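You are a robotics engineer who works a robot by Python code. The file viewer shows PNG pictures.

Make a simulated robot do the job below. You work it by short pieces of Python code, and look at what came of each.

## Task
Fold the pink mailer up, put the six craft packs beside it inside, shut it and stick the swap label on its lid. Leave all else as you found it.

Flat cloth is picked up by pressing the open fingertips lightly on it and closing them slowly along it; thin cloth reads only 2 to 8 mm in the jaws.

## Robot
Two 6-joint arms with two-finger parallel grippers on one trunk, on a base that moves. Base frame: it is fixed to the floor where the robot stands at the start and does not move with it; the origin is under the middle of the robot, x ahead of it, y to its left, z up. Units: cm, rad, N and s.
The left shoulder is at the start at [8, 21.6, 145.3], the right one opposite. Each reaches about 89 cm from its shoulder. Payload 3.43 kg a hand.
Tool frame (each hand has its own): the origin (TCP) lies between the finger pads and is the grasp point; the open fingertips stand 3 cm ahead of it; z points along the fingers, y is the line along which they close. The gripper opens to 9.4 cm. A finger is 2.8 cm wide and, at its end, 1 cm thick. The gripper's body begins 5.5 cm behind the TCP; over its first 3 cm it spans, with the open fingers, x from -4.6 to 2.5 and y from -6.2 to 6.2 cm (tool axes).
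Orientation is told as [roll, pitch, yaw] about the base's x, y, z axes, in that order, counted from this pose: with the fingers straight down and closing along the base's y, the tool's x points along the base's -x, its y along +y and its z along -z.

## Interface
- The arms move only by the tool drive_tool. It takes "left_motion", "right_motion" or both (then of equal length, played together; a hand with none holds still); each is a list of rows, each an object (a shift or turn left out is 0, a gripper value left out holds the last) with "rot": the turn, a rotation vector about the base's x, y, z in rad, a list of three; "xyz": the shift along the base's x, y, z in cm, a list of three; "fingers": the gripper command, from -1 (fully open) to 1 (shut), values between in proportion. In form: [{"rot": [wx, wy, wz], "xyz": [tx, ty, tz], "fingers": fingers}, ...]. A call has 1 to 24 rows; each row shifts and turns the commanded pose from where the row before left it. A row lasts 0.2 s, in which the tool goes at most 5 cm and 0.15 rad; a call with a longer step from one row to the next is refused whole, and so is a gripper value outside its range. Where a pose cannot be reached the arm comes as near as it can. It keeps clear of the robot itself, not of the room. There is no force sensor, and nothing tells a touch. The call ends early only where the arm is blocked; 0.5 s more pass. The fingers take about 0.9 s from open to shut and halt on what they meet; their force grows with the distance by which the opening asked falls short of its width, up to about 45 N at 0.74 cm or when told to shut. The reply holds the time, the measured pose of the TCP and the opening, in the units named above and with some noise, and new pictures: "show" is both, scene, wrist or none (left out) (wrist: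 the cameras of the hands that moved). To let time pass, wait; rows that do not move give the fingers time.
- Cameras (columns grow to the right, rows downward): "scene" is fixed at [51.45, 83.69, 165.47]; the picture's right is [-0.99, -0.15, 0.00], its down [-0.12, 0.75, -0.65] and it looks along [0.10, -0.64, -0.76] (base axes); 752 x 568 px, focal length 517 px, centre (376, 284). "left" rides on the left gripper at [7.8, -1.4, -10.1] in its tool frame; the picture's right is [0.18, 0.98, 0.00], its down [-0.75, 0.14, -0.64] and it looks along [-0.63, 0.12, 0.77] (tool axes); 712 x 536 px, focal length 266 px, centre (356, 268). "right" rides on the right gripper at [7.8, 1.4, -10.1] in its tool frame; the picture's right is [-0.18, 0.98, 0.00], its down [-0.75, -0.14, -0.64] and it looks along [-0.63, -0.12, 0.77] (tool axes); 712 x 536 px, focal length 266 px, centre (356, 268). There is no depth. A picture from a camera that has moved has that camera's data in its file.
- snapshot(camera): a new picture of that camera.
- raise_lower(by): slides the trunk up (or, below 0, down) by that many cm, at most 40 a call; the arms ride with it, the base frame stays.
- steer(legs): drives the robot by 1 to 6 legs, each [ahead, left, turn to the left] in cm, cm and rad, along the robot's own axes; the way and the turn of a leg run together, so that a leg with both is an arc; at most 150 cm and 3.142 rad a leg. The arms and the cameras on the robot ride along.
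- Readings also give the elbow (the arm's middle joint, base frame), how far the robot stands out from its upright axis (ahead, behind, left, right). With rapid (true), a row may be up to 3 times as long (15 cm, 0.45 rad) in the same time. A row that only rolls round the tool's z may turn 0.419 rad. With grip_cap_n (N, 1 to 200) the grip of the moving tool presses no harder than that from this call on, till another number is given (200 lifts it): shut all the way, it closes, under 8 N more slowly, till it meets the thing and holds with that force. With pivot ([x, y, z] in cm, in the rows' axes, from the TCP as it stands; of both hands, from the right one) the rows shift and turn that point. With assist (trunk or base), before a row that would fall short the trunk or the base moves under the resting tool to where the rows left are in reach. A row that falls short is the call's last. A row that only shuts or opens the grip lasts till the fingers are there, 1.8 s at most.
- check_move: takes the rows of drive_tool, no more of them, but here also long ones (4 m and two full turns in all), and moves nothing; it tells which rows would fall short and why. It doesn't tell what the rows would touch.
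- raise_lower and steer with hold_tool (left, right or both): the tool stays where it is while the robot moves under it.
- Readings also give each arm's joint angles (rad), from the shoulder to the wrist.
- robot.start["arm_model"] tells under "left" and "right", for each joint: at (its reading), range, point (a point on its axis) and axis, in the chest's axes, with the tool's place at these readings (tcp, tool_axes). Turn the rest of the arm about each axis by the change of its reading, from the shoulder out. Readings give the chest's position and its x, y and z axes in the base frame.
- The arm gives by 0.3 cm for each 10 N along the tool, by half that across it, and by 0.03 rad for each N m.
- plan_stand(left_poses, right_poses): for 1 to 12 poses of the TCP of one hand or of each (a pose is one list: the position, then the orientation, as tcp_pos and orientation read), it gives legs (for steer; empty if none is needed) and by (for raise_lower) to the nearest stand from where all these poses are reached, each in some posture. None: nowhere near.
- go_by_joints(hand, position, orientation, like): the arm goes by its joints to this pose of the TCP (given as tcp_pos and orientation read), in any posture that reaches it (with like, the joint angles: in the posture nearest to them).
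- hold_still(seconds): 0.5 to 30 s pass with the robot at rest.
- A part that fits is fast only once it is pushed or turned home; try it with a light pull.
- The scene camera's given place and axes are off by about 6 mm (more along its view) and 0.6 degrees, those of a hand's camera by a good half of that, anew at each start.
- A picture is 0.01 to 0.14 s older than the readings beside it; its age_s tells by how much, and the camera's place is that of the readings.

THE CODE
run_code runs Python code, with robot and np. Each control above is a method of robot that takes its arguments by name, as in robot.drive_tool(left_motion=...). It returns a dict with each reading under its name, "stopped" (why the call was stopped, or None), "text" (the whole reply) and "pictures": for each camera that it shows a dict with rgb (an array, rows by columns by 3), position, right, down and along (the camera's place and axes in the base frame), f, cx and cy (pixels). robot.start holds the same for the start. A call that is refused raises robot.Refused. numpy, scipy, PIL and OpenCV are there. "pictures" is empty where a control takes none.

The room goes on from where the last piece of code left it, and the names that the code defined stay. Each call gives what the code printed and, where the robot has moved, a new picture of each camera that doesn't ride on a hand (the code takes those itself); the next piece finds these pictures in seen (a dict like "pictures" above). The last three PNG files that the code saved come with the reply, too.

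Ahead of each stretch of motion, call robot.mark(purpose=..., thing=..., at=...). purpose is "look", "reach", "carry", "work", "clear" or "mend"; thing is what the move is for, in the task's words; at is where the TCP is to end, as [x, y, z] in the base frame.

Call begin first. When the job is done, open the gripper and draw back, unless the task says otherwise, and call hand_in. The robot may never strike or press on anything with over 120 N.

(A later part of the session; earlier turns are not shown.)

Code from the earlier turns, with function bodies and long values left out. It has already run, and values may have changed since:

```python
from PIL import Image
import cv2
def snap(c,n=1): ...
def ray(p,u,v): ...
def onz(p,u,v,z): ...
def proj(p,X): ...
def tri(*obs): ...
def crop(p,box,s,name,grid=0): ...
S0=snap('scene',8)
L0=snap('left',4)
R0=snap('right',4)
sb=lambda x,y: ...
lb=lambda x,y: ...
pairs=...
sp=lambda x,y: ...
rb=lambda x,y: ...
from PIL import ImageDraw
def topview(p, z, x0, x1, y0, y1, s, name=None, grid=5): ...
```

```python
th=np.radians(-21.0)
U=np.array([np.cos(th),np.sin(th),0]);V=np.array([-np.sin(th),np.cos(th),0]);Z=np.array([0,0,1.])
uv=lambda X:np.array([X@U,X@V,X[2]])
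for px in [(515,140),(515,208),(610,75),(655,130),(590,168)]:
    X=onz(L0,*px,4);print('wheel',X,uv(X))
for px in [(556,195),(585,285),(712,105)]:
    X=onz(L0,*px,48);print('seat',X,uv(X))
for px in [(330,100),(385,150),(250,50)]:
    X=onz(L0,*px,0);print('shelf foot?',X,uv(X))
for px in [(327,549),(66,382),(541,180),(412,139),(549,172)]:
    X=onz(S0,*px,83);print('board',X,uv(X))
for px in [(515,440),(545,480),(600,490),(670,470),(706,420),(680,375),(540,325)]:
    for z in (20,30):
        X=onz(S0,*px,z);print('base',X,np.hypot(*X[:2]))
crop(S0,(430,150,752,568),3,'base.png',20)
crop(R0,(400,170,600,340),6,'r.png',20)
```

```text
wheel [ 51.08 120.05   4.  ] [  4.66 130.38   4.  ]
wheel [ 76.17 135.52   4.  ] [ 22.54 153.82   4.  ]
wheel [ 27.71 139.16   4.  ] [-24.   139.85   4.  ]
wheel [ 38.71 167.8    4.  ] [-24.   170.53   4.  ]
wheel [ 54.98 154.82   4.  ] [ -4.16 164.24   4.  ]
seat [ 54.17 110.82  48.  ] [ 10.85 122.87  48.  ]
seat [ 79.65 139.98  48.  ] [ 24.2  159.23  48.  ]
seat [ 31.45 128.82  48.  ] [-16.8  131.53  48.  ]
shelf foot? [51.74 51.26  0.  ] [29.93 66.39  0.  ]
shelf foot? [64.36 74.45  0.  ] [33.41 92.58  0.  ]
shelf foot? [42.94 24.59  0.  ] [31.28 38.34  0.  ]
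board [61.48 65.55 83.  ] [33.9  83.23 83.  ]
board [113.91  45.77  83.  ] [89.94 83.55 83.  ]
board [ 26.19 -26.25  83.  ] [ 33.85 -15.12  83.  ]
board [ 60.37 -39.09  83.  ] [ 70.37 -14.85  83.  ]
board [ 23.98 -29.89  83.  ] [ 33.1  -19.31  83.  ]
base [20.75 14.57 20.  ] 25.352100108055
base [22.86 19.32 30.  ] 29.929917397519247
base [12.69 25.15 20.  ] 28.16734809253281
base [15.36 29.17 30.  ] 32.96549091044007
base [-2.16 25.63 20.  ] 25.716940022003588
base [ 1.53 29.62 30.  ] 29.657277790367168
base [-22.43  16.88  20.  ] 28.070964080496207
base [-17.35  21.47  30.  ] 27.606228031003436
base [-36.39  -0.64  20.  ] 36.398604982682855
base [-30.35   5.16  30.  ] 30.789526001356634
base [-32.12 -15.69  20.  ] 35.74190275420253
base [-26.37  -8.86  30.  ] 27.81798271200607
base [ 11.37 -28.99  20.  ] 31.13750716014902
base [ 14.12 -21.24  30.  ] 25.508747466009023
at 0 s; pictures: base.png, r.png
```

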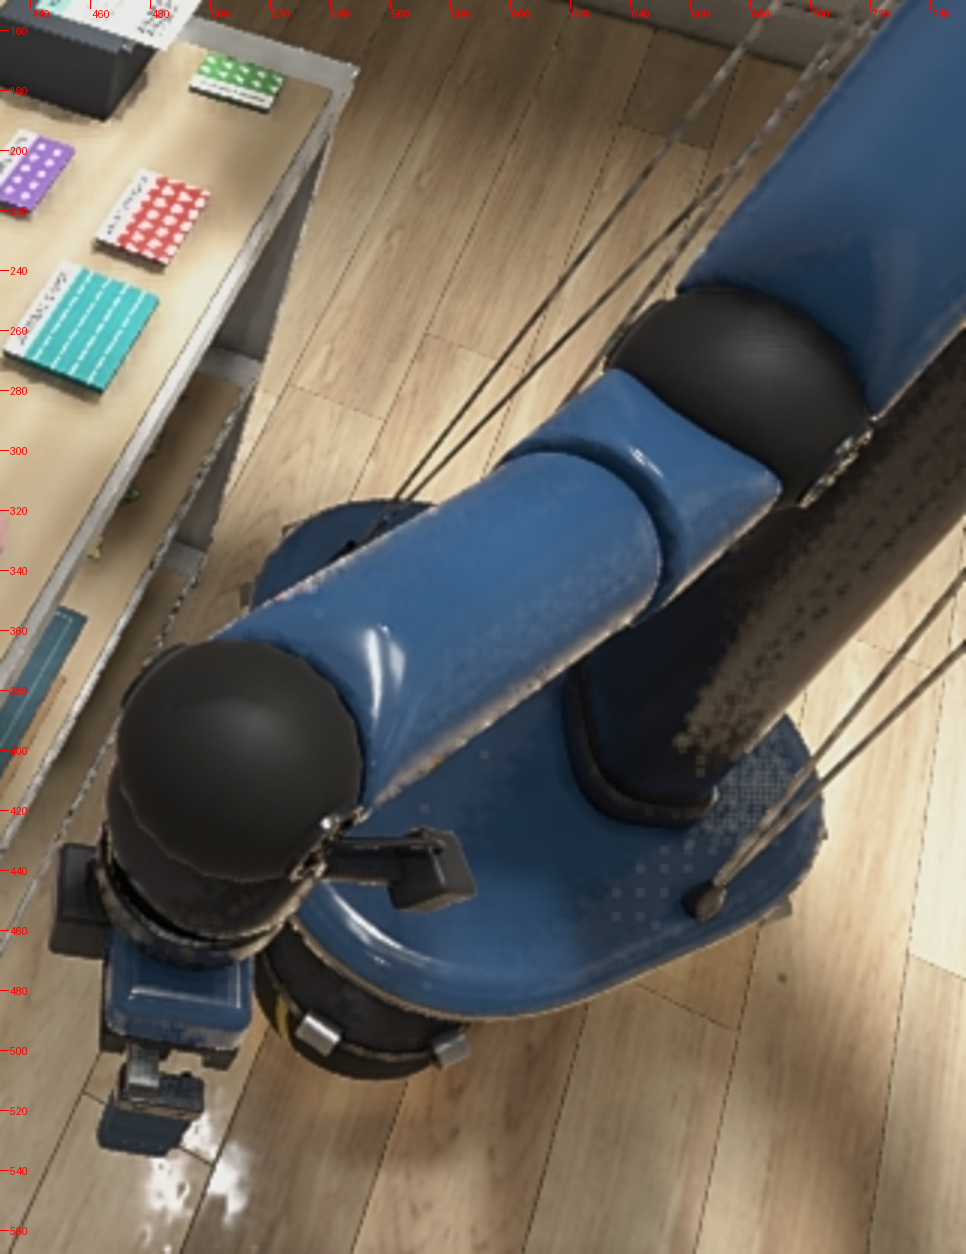

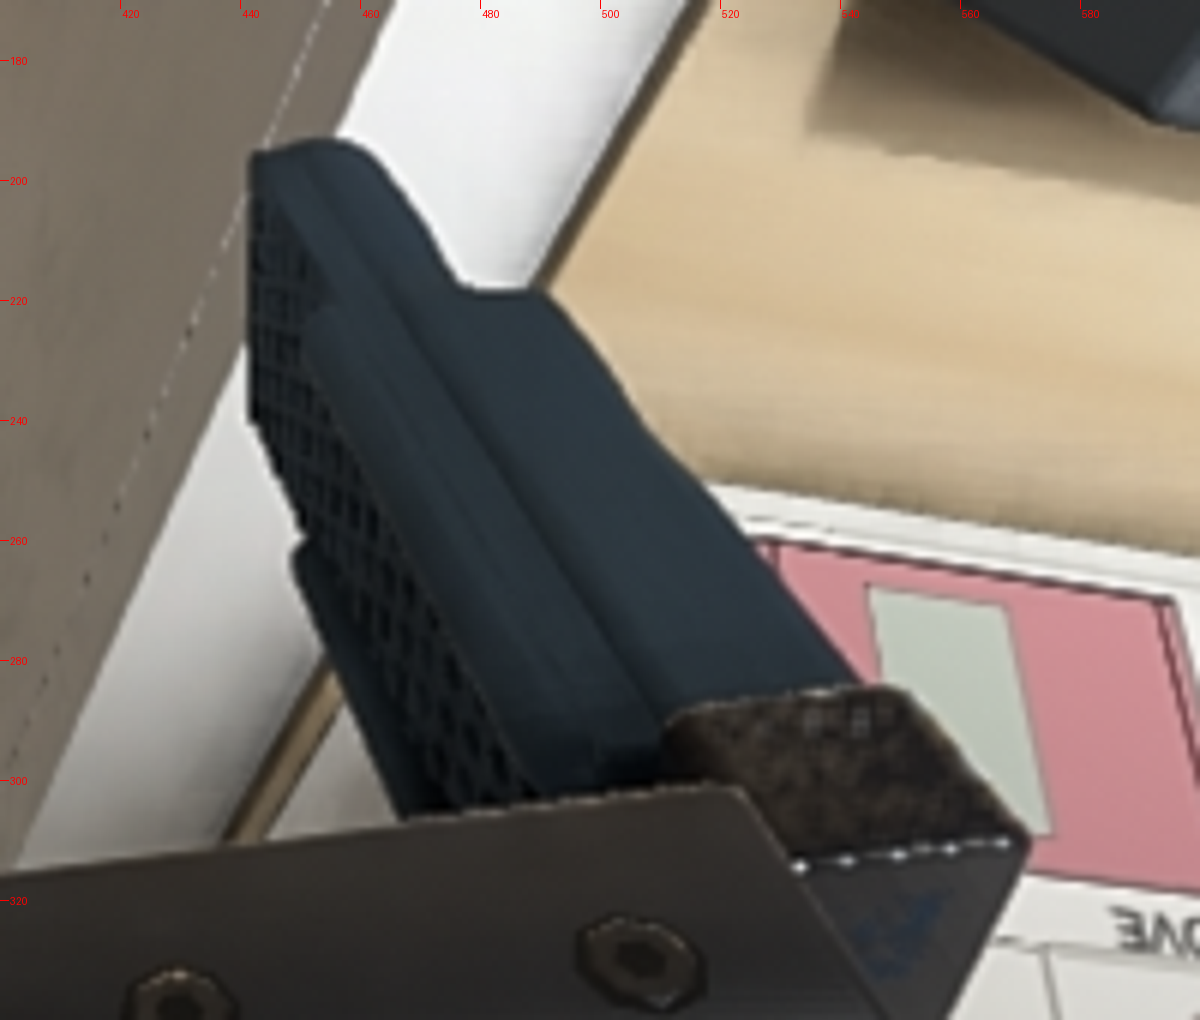

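```python
from scipy.spatial.transform import Rotation as Ro, Slerp
R_DOWN=np.diag([-1.,1,-1])
def ori2R(o): return Ro.from_euler('xyz',o).as_matrix()@R_DOWN
def R2ori(R): return Ro.from_matrix(R@R_DOWN.T).as_euler('xyz')
st=robot.start
Pr=np.array(st['right_tcp_pos']);Rr=ori2R(st['right_orientation'])
def tool_on(p,P,R,u,v,ax,val):
    o=R.T@(np.array(p['position'])-P);d=R.T@ray(p,u,v);return o+d*(val-o[ax])/d[ax]
fz=lambda x,y:(400+x/6,170+y/6)
for k,q in dict(tip_near=(250,153),tip_far=(249,420),far2=(305,535),far3=(292,560),far4=(405,820),n2=(305,345),n3=(540,790),n0=(330,290)).items():
    print(k,tool_on(R0,Pr,Rr,*fz(*q),1,4.69))
for k,q in dict(a=(335,138),b=(372,158),c=(460,285),d=(545,290),e=(640,425),f=(860,685)).items():
    print(k,tool_on(R0,Pr,Rr,*fz(*q),0,1.0),tool_on(R0,Pr,Rr,*fz(*q),0,1.4))
AM=st['arm_model']
def fk(h,q):
    m=AM[h];Rm=np.eye(3);t=np.zeros(3);pts=[]
    for i in range(7):
        p=np.array(m['point'][i]);pts.append(Rm@p+t)
        if i==2: continue
        Ri=Ro.from_rotvec(np.array(m['axis'][i])/np.linalg.norm(m['axis'][i])*(q[i]-m['at'][i])).as_matrix()
        t=Rm@(p-Ri@p)+t;Rm=Rm@Ri
    return Rm@np.array(m['tcp'])+t,Rm@np.array(m['tool_axes']).T,pts
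from scipy.optimize import least_squares
IDX=[0,1,3,4,5,6]
def ik(h,P,R,chest,head,q0=None):
    Rc=Ro.from_euler('z',head).as_matrix();Pc=Rc.T@(P-chest);Rl=Rc.T@R
    rg=np.array(AM[h]['range'])[IDX]
    q0=np.array(AM[h]['at'] if q0 is None else q0,float)
    def full(x):
        q=np.zeros(7);q[IDX]=x;return q
    def f(x):
        p,r,_=fk(h,full(x));return np.r_[p-Pc,20*Ro.from_matrix(r@Rl.T).as_rotvec()]
    s=least_squares(f,np.clip(q0[IDX],rg[:,0]+1e-3,rg[:,1]-1e-3),bounds=(rg[:,0],rg[:,1]),xtol=1e-5,ftol=1e-5)
    return full(s.x),np.linalg.norm(s.fun)
def W(u,v,z): return u*U+v*V+z*Z
RT=np.stack([U,V,Z],1)
def Rt(roll=0,pitch=0,yaw=0):  # degrees, about table axes u,v,z : yaw first then tilts
    return RT@Ro.from_euler('y',pitch,degrees=True).as_matrix()@Ro.from_euler('x',roll,degrees=True).as_matrix()@Ro.from_euler('z',yaw,degrees=True).as_matrix()@R_DOWN
for k,a in dict(FR=(1007,372),BR=(748,255),FL=(752,746),BL=(481,590),lidR=(626,210),lidL=(364,511),lidfR=(420,116),lidfL=(146,384),ftR=(1133,436),ftL=(897,822),
   sR_b=(833,162),sR_f=(1073,265),iR_b=(908,72),iR_f=(1130,166),sL_b=(370,727),sL_f=(653,894),iL_b=(265,884),iL_f=(527,1053)).items():
    print(k,uv(onz(S0,*sb(*a),83.2)))
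for ub in (-2,-8):
  for zc in (150,140):
    ch=W(ub,50,zc)
    print('stand',ub,zc)
    for (u,v,z,r,p) in [(40,67,86,0,0),(62,67,86,0,0),(85,60,86,0,0),(44,56,90,0,30),(44,56,90,0,45),(51,82,86,0,0),(51,67,90,45,0),(51,67,90,-45,0),(34,56,84,0,-90),(60,56,90,0,-60),(60,56,90,0,35)]:
        q,e=ik('left',W(u,v,z),Rt(r,p),ch,th);print((u,v,z,r,p),q,round(e,2))
```

```text
tip_near [0.98 4.69 3.07]
tip_far [-1.71  4.69  2.89]
far2 [-1.59  4.69  0.95]
far3 [-2.15  4.69  1.29]
far4 [-2.1   4.69 -1.86]
n2 [0.17 4.69 1.21]
n3 [ 0.21  4.69 -3.66]
n0 [1.   4.69 0.66]
a [1.   5.39 3.03] [1.4  5.15 2.25]
b [1.   5.56 2.57] [1.4  5.31 1.82]
c [1.   5.55 0.44] [ 1.4   5.3  -0.18]
d [1.   6.06 0.21] [ 1.4   5.78 -0.4 ]
e [ 1.    6.   -1.49] [ 1.4   5.72 -1.99]
f [ 1.    6.08 -3.89] [ 1.4   5.8  -4.25]
FR [44.01 45.05 83.2 ]
BR [58.84 45.24 83.2 ]
FL [44.15 67.3  83.2 ]
BL [58.72 67.1  83.2 ]
lidR [65.92 45.89 83.2 ]
lidL [65.92 66.53 83.2 ]
lidfR [79.31 46.03 83.2 ]
lidfL [79.65 66.25 83.2 ]
ftR [37.08 45.32 83.2 ]
ftL [37.12 67.12 83.2 ]
sR_b [58.38 37.81 83.2 ]
sR_f [44.26 37.64 83.2 ]
iR_b [58.25 30.25 83.2 ]
iR_f [44.7 30.3 83.2]
sL_b [58.75 74.66 83.2 ]
sL_f [44.13 74.61 83.2 ]
iL_b [57.99 82.07 83.2 ]
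iL_f [44.76 82.1  83.2 ]
stand -2 150
(40, 67, 86, 0, 0) [-0.13 -0.01  0.    1.47  0.   -1.46  0.13] 0.0
(62, 67, 86, 0, 0) [-0.08  0.8   0.    0.22 -0.   -0.95  0.08] 2.12
(85, 60, 86, 0, 0) [-0.15  0.9   0.    0.22 -0.   -0.68  0.15] 18.29
(44, 56, 90, 0, 30) [-0.31  0.53  0.    0.75  0.16 -1.77  0.3 ] 0.0
(44, 56, 90, 0, 45) [-0.29  0.78  0.    0.22  0.2  -1.68  0.24] 1.98
(51, 82, 86, 0, 0) [ 0.23  0.36  0.    0.98 -0.   -1.34 -0.23] 0.0
(51, 67, 90, 45, 0) [-0.4   0.52  0.    0.65 -0.71 -1.55  0.56] 0.0
(51, 67, 90, -45, 0) [ 0.22  0.39  0.    0.87  0.76 -1.5  -0.37] 0.0
(34, 56, 84, 0, -90) [-1.12  0.09  0.    0.35  1.16  1.38 -0.4 ] 0.0
(60, 56, 90, 0, -60) [-0.41  0.21  0.    0.98 -1.11 -0.39  1.29] 0.0
(60, 56, 90, 0, 35) [-0.23  0.89  0.    0.22  0.13 -1.41  0.21] 8.32
stand -2 140
(40, 67, 86, 0, 0) [-0.13 -0.03  0.    1.81  0.   -1.78  0.13] 0.0
(62, 67, 86, 0, 0) [-0.08  0.66  0.    0.81  0.   -1.46  0.08] 0.0
(85, 60, 86, 0, 0) [-0.15  1.01  0.    0.22 -0.   -0.84  0.15] 14.1
(44, 56, 90, 0, 30) [-0.31  0.46  0.    1.11  0.19 -2.01  0.36] 3.4
(44, 56, 90, 0, 45) [-0.29  0.81  0.    0.37  0.22 -2.01  0.29] 2.07
(51, 82, 86, 0, 0) [ 0.23  0.3   0.    1.39 -0.   -1.69 -0.23] 0.0
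(51, 67, 90, 45, 0) [-0.4   0.39  0.    1.19 -0.75 -1.86  0.28] 0.0
(51, 67, 90, -45, 0) [ 0.22  0.3   0.    1.33  0.78 -1.76 -0.12] 0.0
(34, 56, 84, 0, -90) [-1.12 -0.31  0.    1.3   1.31  1.2  -0.95] 0.0
(60, 56, 90, 0, -60) [-0.41  0.11  0.    1.44 -0.61 -0.64  0.72] 0.0
(60, 56, 90, 0, 35) [-0.23  1.01  0.    0.22  0.13 -1.66  0.23] 4.84
stand -8 150
(40, 67, 86, 0, 0) [-0.11  0.16  0.    1.26  0.   -1.42  0.11] 0.0
(62, 67, 86, 0, 0) [-0.07  0.83  0.    0.22 -0.   -0.87  0.07] 5.94
(85, 60, 86, 0, 0) [-0.14  0.92  0.    0.22 -0.   -0.63  0.14] 22.75
(44, 56, 90, 0, 30) [-0.28  0.82  0.    0.22  0.14 -1.5   0.24] 1.5
(44, 56, 90, 0, 45) [-0.26  0.83  0.    0.22  0.18 -1.62  0.23] 5.15
(51, 82, 86, 0, 0) [ 0.2   0.66  0.    0.47 -0.   -1.12 -0.2 ] 0.0
(51, 67, 90, 45, 0) [-0.35  0.77  0.    0.22 -0.74 -1.32  0.65] 1.85
(51, 67, 90, -45, 0) [ 0.19  0.75  0.    0.22  0.81 -1.26 -0.56] 0.51
(34, 56, 84, 0, -90) [-0.85  0.2   0.    0.22  0.9   1.28 -0.32] 0.55
(60, 56, 90, 0, -60) [-0.35  0.45  0.    0.6  -1.45 -0.31  1.63] 0.0
(60, 56, 90, 0, 35) [-0.22  0.92  0.    0.22  0.12 -1.33  0.2 ] 11.86
stand -8 140
(40, 67, 86, 0, 0) [-0.11  0.13  0.    1.62  0.   -1.75  0.11] 0.0
(62, 67, 86, 0, 0) [-0.07  0.97  0.    0.22 -0.   -1.13  0.07] 1.69
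(85, 60, 86, 0, 0) [-0.14  1.03  0.    0.22 -0.   -0.76  0.14] 18.61
(44, 56, 90, 0, 30) [-0.28  0.66  0.    0.85  0.15 -2.01  0.31] 0.0
(44, 56, 90, 0, 45) [-0.26  0.94  0.    0.22  0.19 -1.88  0.25] 1.28
(51, 82, 86, 0, 0) [ 0.2   0.49  0.    1.1  -0.   -1.58 -0.2 ] 0.0
(51, 67, 90, 45, 0) [-0.36  0.6   0.    0.85 -0.74 -1.73  0.34] 0.0
(51, 67, 90, -45, 0) [ 0.19  0.49  0.    1.02  0.77 -1.67 -0.17] 0.0
(34, 56, 84, 0, -90) [-0.86 -0.22  0.    1.24  1.14  0.98 -0.88] 0.0
(60, 56, 90, 0, -60) [-0.35  0.28  0.    1.22 -0.6  -0.56  0.71] 0.0
(60, 56, 90, 0, 35) [-0.21  1.05  0.    0.22  0.12 -1.56  0.21] 8.55
at 0 s; pictures: none, as the robot has not moved
```

```python
LAST=dict(st)
CP={h:np.array(st[h+'_tcp_pos'],float) for h in('left','right')}
CR={h:ori2R(st[h+'_orientation']) for h in('left','right')}
CG={'left':9.4,'right':9.4}
def sync(r,hs=('left','right')):
    for h in hs: CP[h]=np.array(r[h+'_tcp_pos'],float);CR[h]=ori2R(r[h+'_orientation'])
def g2f(g): return float(np.clip(1-2*g/9.4,-1,1))
def poses(h,wps):
    # wps: (P,R,gap,n) ; None keeps; n None = as fast as is smooth
    P,R,g=CP[h].copy(),CR[h].copy(),CG[h];out=[]
    for wp in wps:
        P1,R1,g1,n=(list(wp)+[None]*4)[:4]
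        P1=P if P1 is None else np.array(P1,float);R1=R if R1 is None else R1;g1=g if g1 is None else g1
        rv=Ro.from_matrix(R1@R.T).as_rotvec()
        nmin=int(max(1,np.ceil(np.linalg.norm(P1-P)/4.9),np.ceil(np.linalg.norm(rv)/0.147)))
        n=max(nmin,int(np.ceil(np.linalg.norm(P1-P)/3.5))) if n is None else max(n,nmin)
        for i in range(1,n+1):
            t=i/n;out.append((P+(P1-P)*t,Ro.from_rotvec(rv*t).as_matrix()@R,g1))
        P,R,g=P1,R1,g1
    return out
def torows(P,R,ps):
    rows=[]
    for P1,R1,g in ps:
        rows.append({'xyz':[float(x) for x in P1-P],'rot':[float(x) for x in Ro.from_matrix(R1@R.T).as_rotvec()],'fingers':g2f(g)});P,R=P1,R1
    return rows
def report(r):
    for h in('left','right'):
        P=np.array(r[h+'_tcp_pos']);R=ori2R(r[h+'_orientation'])
        print(h,'uvz',uv(P),'err',uv(P-CP[h]),'rot err',np.degrees(RT.T@Ro.from_matrix(R@CR[h].T).as_rotvec()),'gap',r[h+'_finger_gap'],'q',np.array(r[h+'_joint angles']))
    print('t',r['time'],'chest',uv(np.array(r['chest position'])),'stopped',r['stopped'])
def mk(left,right):
    ps={h:poses(h,w) for h,w in(('left',left),('right',right)) if w}
    n=max(len(p) for p in ps.values())
    for h in ps: ps[h]+= [ps[h][-1]]*(n-len(ps[h]))
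    return ps,n
def chk(left=None,right=None,zc=None,verbose=False):
    ps,n=mk(left,right);ch=np.array(LAST['chest position'],float);hd=LAST['robot x, y, heading'][2]
    if zc: ch[2]=zc
    for h in ps:
        q=LAST[h+'_joint angles'];es=[];qs=[]
        for P,R,g in ps[h]:
            q,e=ik(h,P,R,ch,hd,q);es.append(e);qs.append(q)
        qs=np.array(qs);print(h,n,'rows; max err',round(max(es),2),'at',int(np.argmax(es)),'qmin',qs.min(0),'qmax',qs.max(0),'maxstep',round(np.abs(np.diff(qs,axis=0)).max(),2) if n>1 else 0)
        if verbose: print(np.c_[qs,es])
    if n<=24 and not zc:
        print(robot.check_move(**{h+'_motion':torows(CP[h],CR[h],ps[h]) for h in ps})['text'][:700])
def go(left=None,right=None,quiet=False,**kw):
    global LAST
    ps,n=mk(left,right);k=int(np.ceil(n/24));step=int(np.ceil(n/k))
    for i in range(0,n,step):
        r=robot.drive_tool(**{h+'_motion':torows(CP[h],CR[h],ps[h][i:i+step]) for h in ps},**kw)
        for h in ps: CP[h],CR[h],CG[h]=ps[h][i:i+step][-1]
        LAST=r
        if r['stopped']:
            print('STOPPED',r['text']);report(r);sync(r,list(ps));raise RuntimeError('stopped')
    if not quiet: report(r)
    return r
def mark(p,t,at): robot.mark(purpose=p,thing=t,at=[float(x) for x in at])
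def Rb(roll=0,pitch=0,yaw=0): return RT.T@Rt(roll,pitch,yaw)
readyL=[([47,19,99],Rb(-15,-10,0),0,12)]
readyR=[([39,-12,98],Rb(0,0,90),9.4,12)]
chk(readyL,readyR)
```

```text
left 12 rows; max err 0.0 at 2 qmin [ 0.08  0.04  0.    1.47  0.03 -1.96 -0.77] qmax [ 0.77  0.41  0.    1.94  0.28 -1.82 -0.01] maxstep 0.08
right 12 rows; max err 0.0 at 5 qmin [-0.3  -0.05  0.    1.5   0.   -2.   -1.27] qmax [ 0.64  0.39  0.    2.05  0.   -1.89 -0.77] maxstep 0.11
every row is in reach
at 0 s; pictures: scene
```

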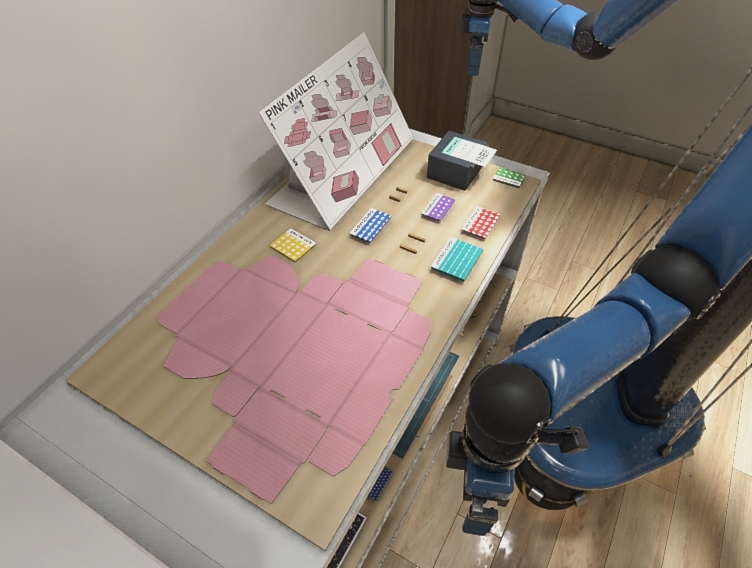

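```python
readyL=[([48,19,98],Rb(-15,-10,0),0,12)]
readyR=[([41,-12,98],Rb(0,0,90),9.4,12)]
mark('reach','pink mailer',[41,-12,98])
r=go(readyL,readyR)
L1=snap('left',3);R1=snap('right',3);S1=snap('scene',3)
POSE={'L1':(r['left_tcp_pos'],r['left_orientation']),'R1':(r['right_tcp_pos'],r['right_orientation'])}
crop(L1,(0,0,712,400),2,'l.png',40);crop(R1,(0,0,712,400),2,'r.png',40)
```

```text
left uvz [38.16 34.92 98.01] err [ 0.16 -0.02  0.01] rot err [0.1  0.01 0.08] gap 0.01 q [ 0.07  0.06  0.    1.89  0.28 -1.78 -0.01]
right uvz [42.59  3.48 98.09] err [ 0.02 -0.02  0.09] rot err [ 0.08 -0.21 -0.1 ] gap 9.38 q [-0.28  0.    0.    1.99  0.   -1.99 -1.29]
t 3.0 chest [  0.06  -0.03 145.23] stopped None
at 3 s; pictures: scene, l.png, r.png
```

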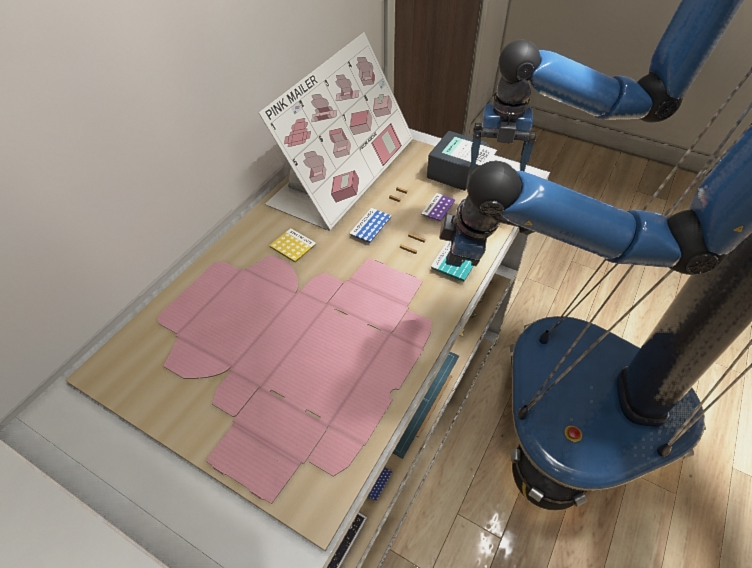

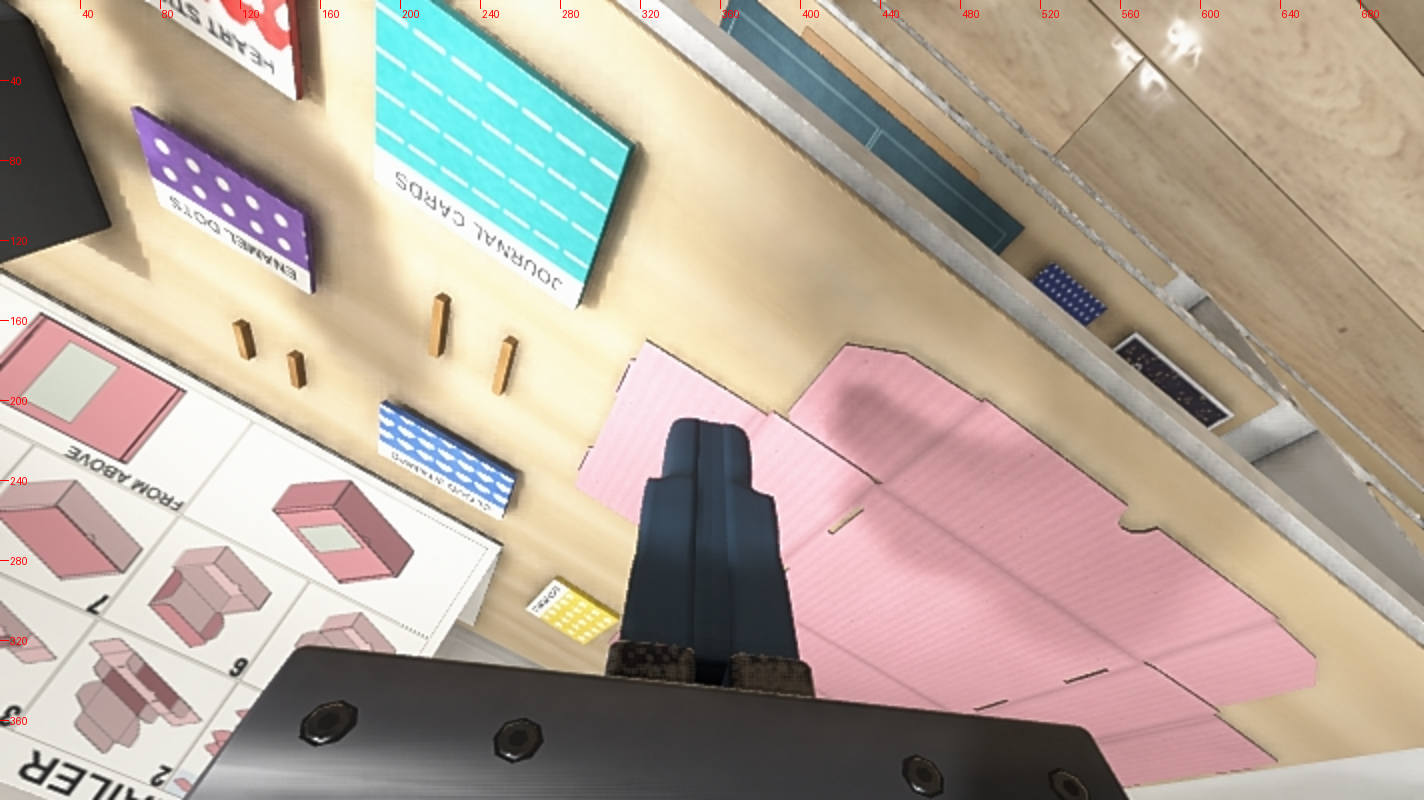

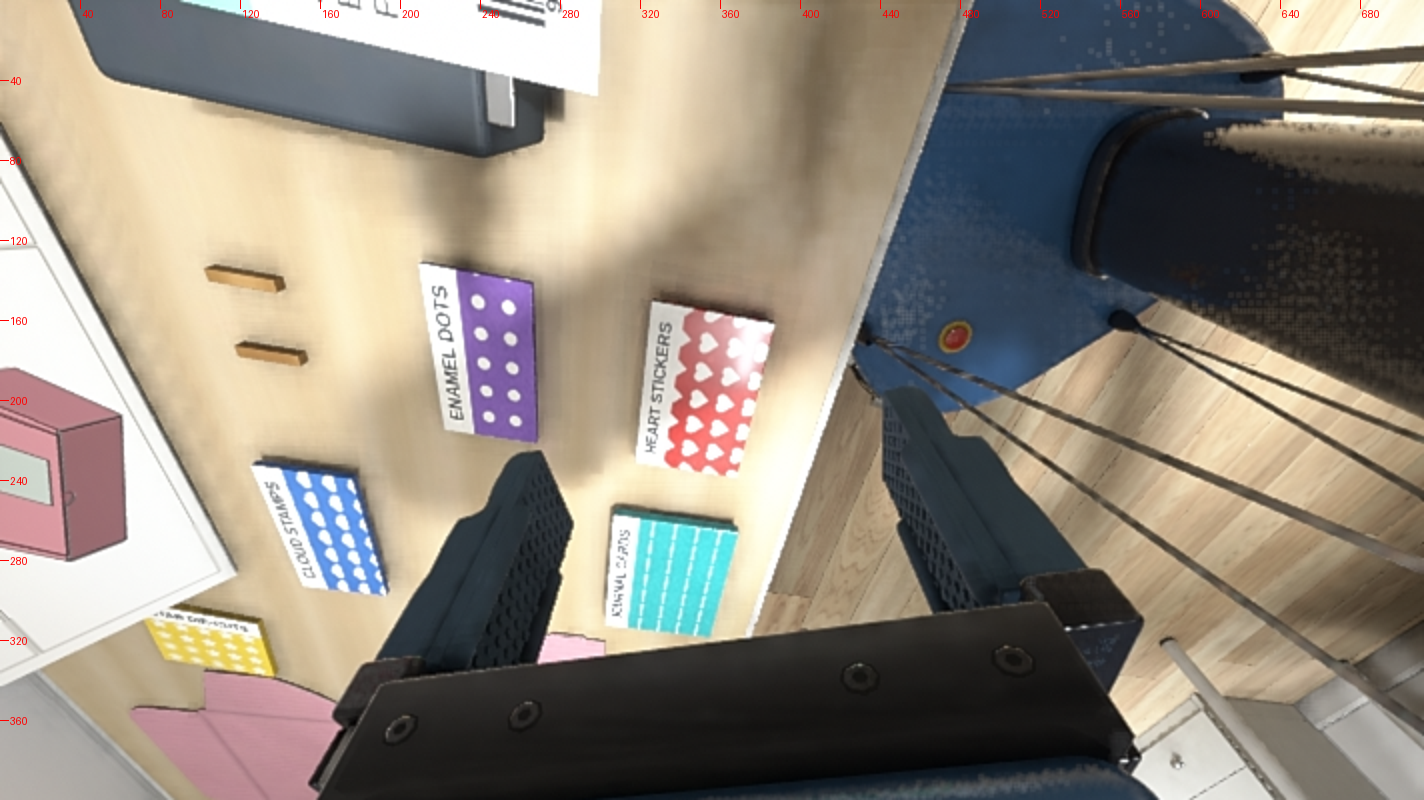

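```python
mark('reach','pink mailer',W(44,40,98))
r=robot.steer(legs=[[0,0,float(th)],[3.0,52.5,0]])
LAST=r;print(r['text']);sync(r);report(r)
L2=snap('left',3);R2=snap('right',3);S2=snap('scene',3)
POSE.update({'L2':(r['left_tcp_pos'],r['left_orientation']),'R2':(r['right_tcp_pos'],r['right_orientation'])})
crop(L2,(0,0,712,400),2,'l.png',40);crop(R2,(0,0,712,400),2,'r.png',40)
```

```text
time: 7.9
left_tcp_pos: [73.28, 47.37, 98.08]
left_orientation: [-0.262, -0.177, -0.368]
left_finger_gap: 0.01
left_joint angles: [0.072, 0.058, 0.0, 1.89, 0.279, -1.782, -0.012]
left_elbow: [42.24, 62.53, 109.49]
right_tcp_pos: [55.43, 21.23, 98.1]
right_orientation: [-0.003, -0.003, 1.2]
right_finger_gap: 9.38
right_joint angles: [-0.283, 0.0, 0.0, 1.991, 0.002, -1.988, -1.286]
right_elbow: [24.98, 23.99, 108.86]
trunk travel left (down, up): [-78.4, 5.6]
robot x, y, heading: [21.9, 46.98, -0.37]
stands out: [51.7, 38.2, 37.7, 36.5]
chest position: [21.73, 47.3, 145.31]
chest axes: [[0.9324, -0.3614, -0.0003], [0.3614, 0.9324, -0.001], [0.0006, 0.0009, 1.0]]
left uvz [51.44 70.48 98.08] err [0. 0. 0.] rot err [0. 0. 0.] gap 0.01 q [ 0.07  0.06  0.    1.89  0.28 -1.78 -0.01]
right uvz [44.14 39.68 98.1 ] err [0. 0. 0.] rot err [0. 0. 0.] gap 9.38 q [-0.28  0.    0.    1.99  0.   -1.99 -1.29]
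t 7.9 chest [  3.34  51.95 145.31] stopped None
at 8 s; pictures: scene, l.png, r.png
```

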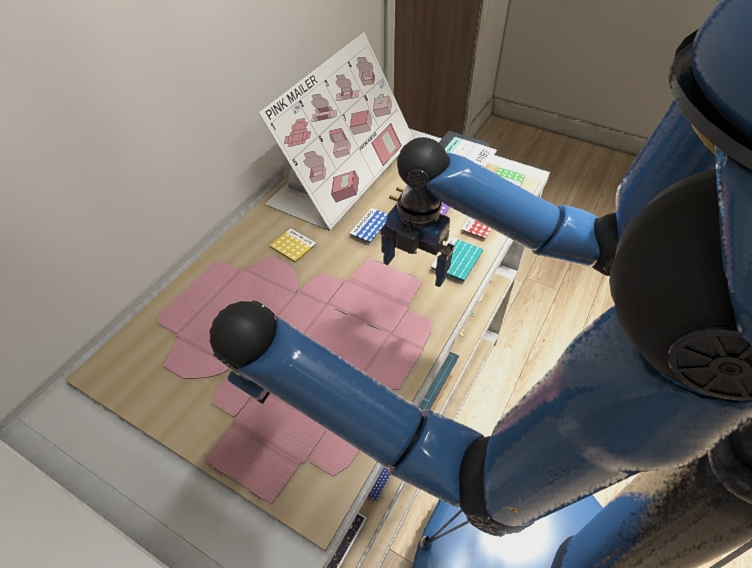

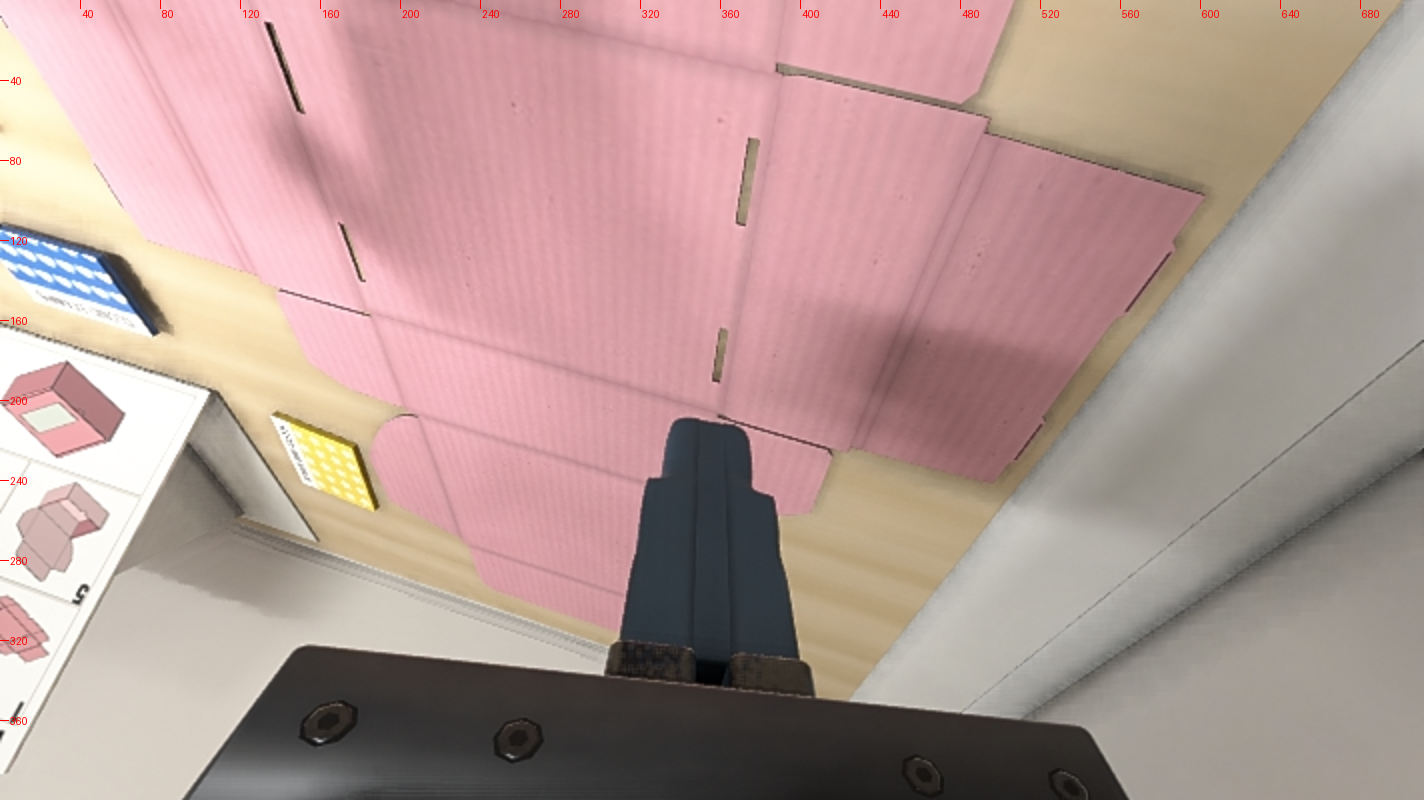

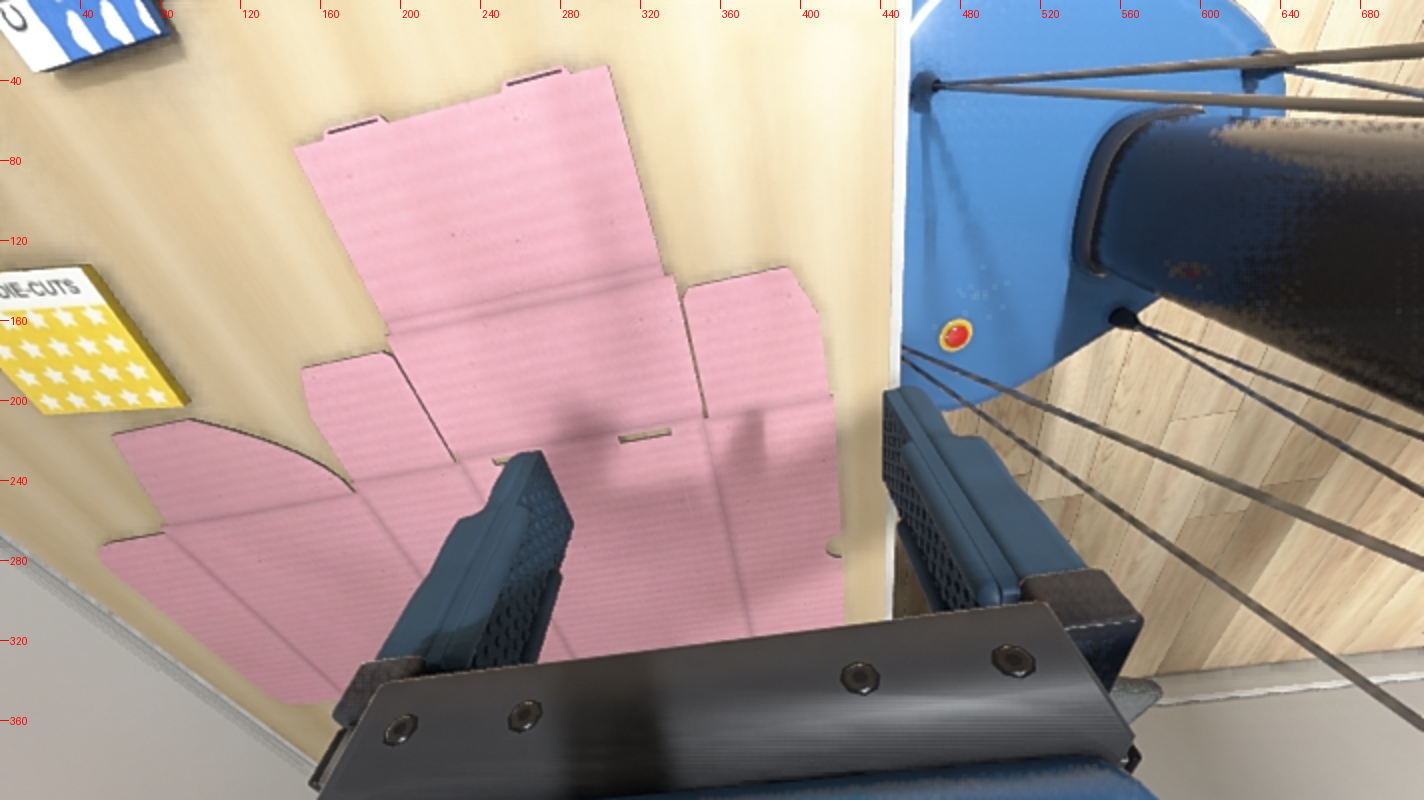

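```python
RAW=dict(S0=S0,L0=L0,R0=R0,L1=L1,R1=R1,L2=L2,R2=R2)
h2=lambda x,y:(x/2,y/2)
OBS=[]
def add(view,f,d):
    for k,a in d.items(): OBS.append((view,k,f(*a)))
add('L2',h2,dict(FL=(777,68),BL=(718,415),BR=(370,315),iL_f=(1204,194),sL_f=(990,118),slLF=(747.7,181.7),slLB=(719.5,355),slRF=(286,67),slRB=(353,252),lidR=(417,416),iR_b=(149,240),iL_b=(996,483)))
add('R2',h2,dict(iR_f=(609,66),iR_b=(295,148),FR=(706,417),BR=(457,462),slRF=(645,436),lidR=(354,489),eFR1=(789,267),eFR2=(819,312),eBR1=(302,368),wR1=(112,435),wR2=(188,420),lidfR=(163,527),ftR=(833,395),sR_f=(675,275),sR_b=(385,335)))
add('L1',h2,dict(iR_f=(646,340),iR_b=(578,484),FR=(881,483),eFR1=(846,344),eFR2=(906,353),ftR=(984,399),nR=(1129,506),nL=(1158,528),FL=(1144,662),eFL1=(1316,686),eFL2=(1315,655),iL_f=(1277,761),slRF=(846,521),slLF=(1086,677),sR_f=(774,411)))
add('L0',lb,dict(nR=(560,327),nL=(630,357),FR=(217,353),BR=(247,609),eFL1=(1057,566),eFL2=(1015,524),iL_f=(1167,706),FL=(857,587),ftR=(197,182),lidR=(276,703),slRF=(238,430),slRB=(251,559),wR2=(134,724)))
add('S0',sb,dict(FR=(1007,372),BR=(748,255),FL=(752,746),BL=(481,590),lidR=(626,210),lidL=(364,511),lidfR=(420,116),lidfL=(146,384),ftR=(1133,436),ftL=(897,822),
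   sR_b=(833,162),sR_f=(1075,270),iR_b=(908,72),iR_f=(1130,166),sL_b=(370,727),sL_f=(655,895),iL_b=(265,884),iL_f=(527,1053),nR=(1038,598),nL=(1012,636),eFL1=(774,944),eFL2=(833,906),
   eFR1=(1162,318),eFR2=(1165,368),eBR1=(735,129),slRF=(936,349),slRB=(805,288),slLF=(692,694),slLB=(549,615),wR1=(523,61),eBL1=(289,656),wL1=(94,506),wL2=(174,552)))
# 3D points
OBS3=[]
def add3(view,f,d):
    for k,a in d.items(): OBS3.append((view,k,f(*a)))
add3('R1',h2,dict(pu_fr=(533,281),pu_br=(419,263),pu_bl=(444,433),pu_fl=(538,442),re_br=(652,302),re_fr=(774,323),re_bl=(637,462),re_fl=(738,477),te_br=(615,512),te_fr=(737,529),te_bl=(606,626),te_fl=(712,637),
  bl_br=(251,464),bl_fr=(357,476),bl_bl=(304,589),bl_fl=(387,595),card=(237,574),lab_fl=(598,96)))
add3('L1',h2,dict(pu_fr=(132,109),pu_fl=(302,214),pu_bl=(312,293),pu_br=(160,205),re_bl=(296,98),te_fl=(630,150),te_bl=(576,308),te_br=(375,177),bl_fr=(381,404),bl_fl=(513,474),bl_bl=(503,517),bl_br=(379,447),card=(502,545)))
add3('S0',sp,dict(pu_fr=(821,356),pu_br=(749,333),pu_bl=(686,419),pu_fl=(761,441),re_br=(909,386),re_fr=(1001,415),re_bl=(846,478),re_fl=(940,511),te_br=(809,509),te_fr=(932,555),te_bl=(724,627),te_fl=(857,677),
  bl_br=(486,392),bl_fr=(566,422),bl_bl=(400,495),bl_fl=(478,528),card=(320,480),lab_fl=(940,225),lab_br=(818,107),lab_fr=(989,160),lab_bl=(768,172)))
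add3('R0',rb,dict(lab_br=(486,491)))
add3('L2',h2,dict(card=(210,390),bl_bl=(153,333),bl_fl=(101,255)))
def corr(p,c):
    A=np.stack([p['right'],p['down'],p['along']],1).astype(float)
    u_,s_,vt=np.linalg.svd(A);A=u_@vt
    q=dict(p);q['position']=np.array(p['position'])+A@c[:3];A=A@Ro.from_rotvec(c[3:6]).as_matrix()
    q['right'],q['down'],q['along']=A.T;return q
n2=sorted({o[1] for o in OBS});n3=sorted({o[1] for o in OBS3 if sum(q[1]==o[1] for q in OBS3)>1})
x0=[0]*18+[83.2]
for k in n2:
    o=[o for o in OBS if o[1]==k][0];x0+=list(onz(RAW[o[0]],*o[2],83.2)[:2])
for k in n3: x0+=list(tri(*[(RAW[o[0]],*o[2]) for o in OBS3 if o[1]==k])[0])
def unpack(x):
    C={'S':x[:6],'L':x[6:12],'R':x[12:18]};z=x[18]
    P={k:np.r_[x[19+2*i:21+2*i],z] for i,k in enumerate(n2)};o=19+2*len(n2)
    P.update({k:x[o+3*i:o+3*i+3] for i,k in enumerate(n3)});return C,z,P
def res(x):
    C,z,P=unpack(x);cams={k:corr(p,C[k[0]]) for k,p in RAW.items()}
    r=[(proj(cams[v],P[k])-np.array(a))/0.7 for v,k,a in OBS+OBS3 if k in P]
    return np.r_[np.concatenate(r),C['S']/np.r_[[.5,.5,.9],[.008]*3],C['L']/np.r_[[.25]*3,[.005]*3],C['R']/np.r_[[.25]*3,[.005]*3]]
s=least_squares(res,np.array(x0,float),loss='soft_l1')
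CAL,ZT,PT=unpack(s.x);print('z',ZT,'rms',np.sqrt(np.mean(s.fun**2)),'sd z',np.sqrt(np.linalg.inv(s.jac.T@s.jac)[18,18]))
for k in CAL: print(k,CAL[k][:3],np.degrees(CAL[k][3:]))
for k in PT: print(k,uv(PT[k]))
ob=[o for o in OBS+OBS3 if o[1] in PT]
for i,o in enumerate(ob):
    if np.abs(s.fun[2*i:2*i+2]).max()>2: print('out',o[:2],s.fun[2*i:2*i+2]*.7)
```

```text
z 81.3756867365213 rms 0.708960274031258 sd z 0.29785941438029395
S [-0.27  0.27  0.21] [-0.05 -0.59 -0.02]
L [ 0.13 -0.42  0.45] [ 0.01 -0.16  0.13]
R [-0.19  0.16 -0.46] [0.63 0.37 0.14]
BL [60.51 67.37 81.38]
BR [60.67 45.21 81.38]
FL [45.47 67.38 81.38]
FR [45.53 45.19 81.38]
eBL1 [65.79 74.28 81.38]
eBR1 [65.92 38.39 81.38]
eFL1 [40.04 74.16 81.38]
eFL2 [38.82 71.61 81.38]
eFR1 [40.24 38.34 81.38]
eFR2 [38.92 40.74 81.38]
ftL [38.39 67.31 81.38]
ftR [38.47 45.2  81.38]
iL_b [59.68 82.71 81.38]
iL_f [46.15 82.52 81.38]
iR_b [59.95 30.02 81.38]
iR_f [46.34 29.98 81.38]
lidL [67.81 66.84 81.38]
lidR [67.95 45.93 81.38]
lidfL [81.88 66.63 81.38]
lidfR [81.78 46.09 81.38]
nL [38.34 57.33 81.38]
nR [38.32 55.12 81.38]
sL_b [60.43 75.09 81.38]
sL_f [45.48 74.92 81.38]
sR_b [60.58 37.64 81.38]
sR_f [45.56 37.7  81.38]
slLB [56.91 66.9  81.38]
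slLF [49.06 66.96 81.38]
slRB [56.94 45.57 81.38]
slRF [49.14 45.63 81.38]
wL1 [79.02 72.98 81.38]
wL2 [74.   72.92 81.38]
wR1 [79.21 39.86 81.38]
wR2 [74.13 39.84 81.38]
bl_bl [66.86 26.23 82.5 ]
bl_br [66.95 16.07 82.5 ]
bl_fl [61.62 25.99 82.17]
bl_fr [61.5  16.08 82.38]
card [71.92 26.67 81.65]
lab_br [ 58.73 -11.81  88.69]
lab_fl [47.28 -3.96 88.89]
pu_bl [55.79 11.96 82.59]
pu_br [55.85  3.44 82.61]
pu_fl [50.92 11.77 82.46]
pu_fr [51.02  3.35 82.46]
re_bl [45.34 12.04 82.44]
re_br [45.45  3.2  82.51]
re_fl [39.47 12.03 82.4 ]
re_fr [39.63  3.06 82.63]
te_bl [46.24 26.31 82.63]
te_br [46.35 15.78 82.59]
te_fl [38.5  26.26 82.64]
te_fr [38.68 15.72 82.57]
out ('L1', 'eFL2') [0.45 1.9 ]
out ('R1', 'bl_fr') [-1.57  0.46]
out ('R1', 'bl_fl') [ 0.13 -1.56]
out ('L1', 'bl_fr') [ 0.2  -2.78]
out ('S0', 'pu_bl') [-0.   -1.68]
at 8 s; pictures: none, as the robot has not moved
```

```python
crop(R2,(220,170,500,310),5,'r.png',20);crop(L0,(200,170,490,310),5,'l.png',20)
for v in RAW:
    e=np.array([s.fun[2*i:2*i+2]*.7 for i,o in enumerate(ob) if o[0]==v]);print(v,len(e),e.mean(0),e.std(0))
```

```text
S0 52 [-0.02  0.  ] [0.44 0.45]
L0 13 [0.05 0.04] [0.32 0.41]
R0 1 [-0.   0.1] [0. 0.]
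L1 28 [ 0.05 -0.16] [0.36 0.82]
R1 18 [-0.16 -0.03] [0.58 0.44]
L2 15 [-0.11  0.16] [0.24 0.38]
R2 15 [ 0.1  -0.02] [0.26 0.38]
at 8 s; pictures: r.png, l.png
```

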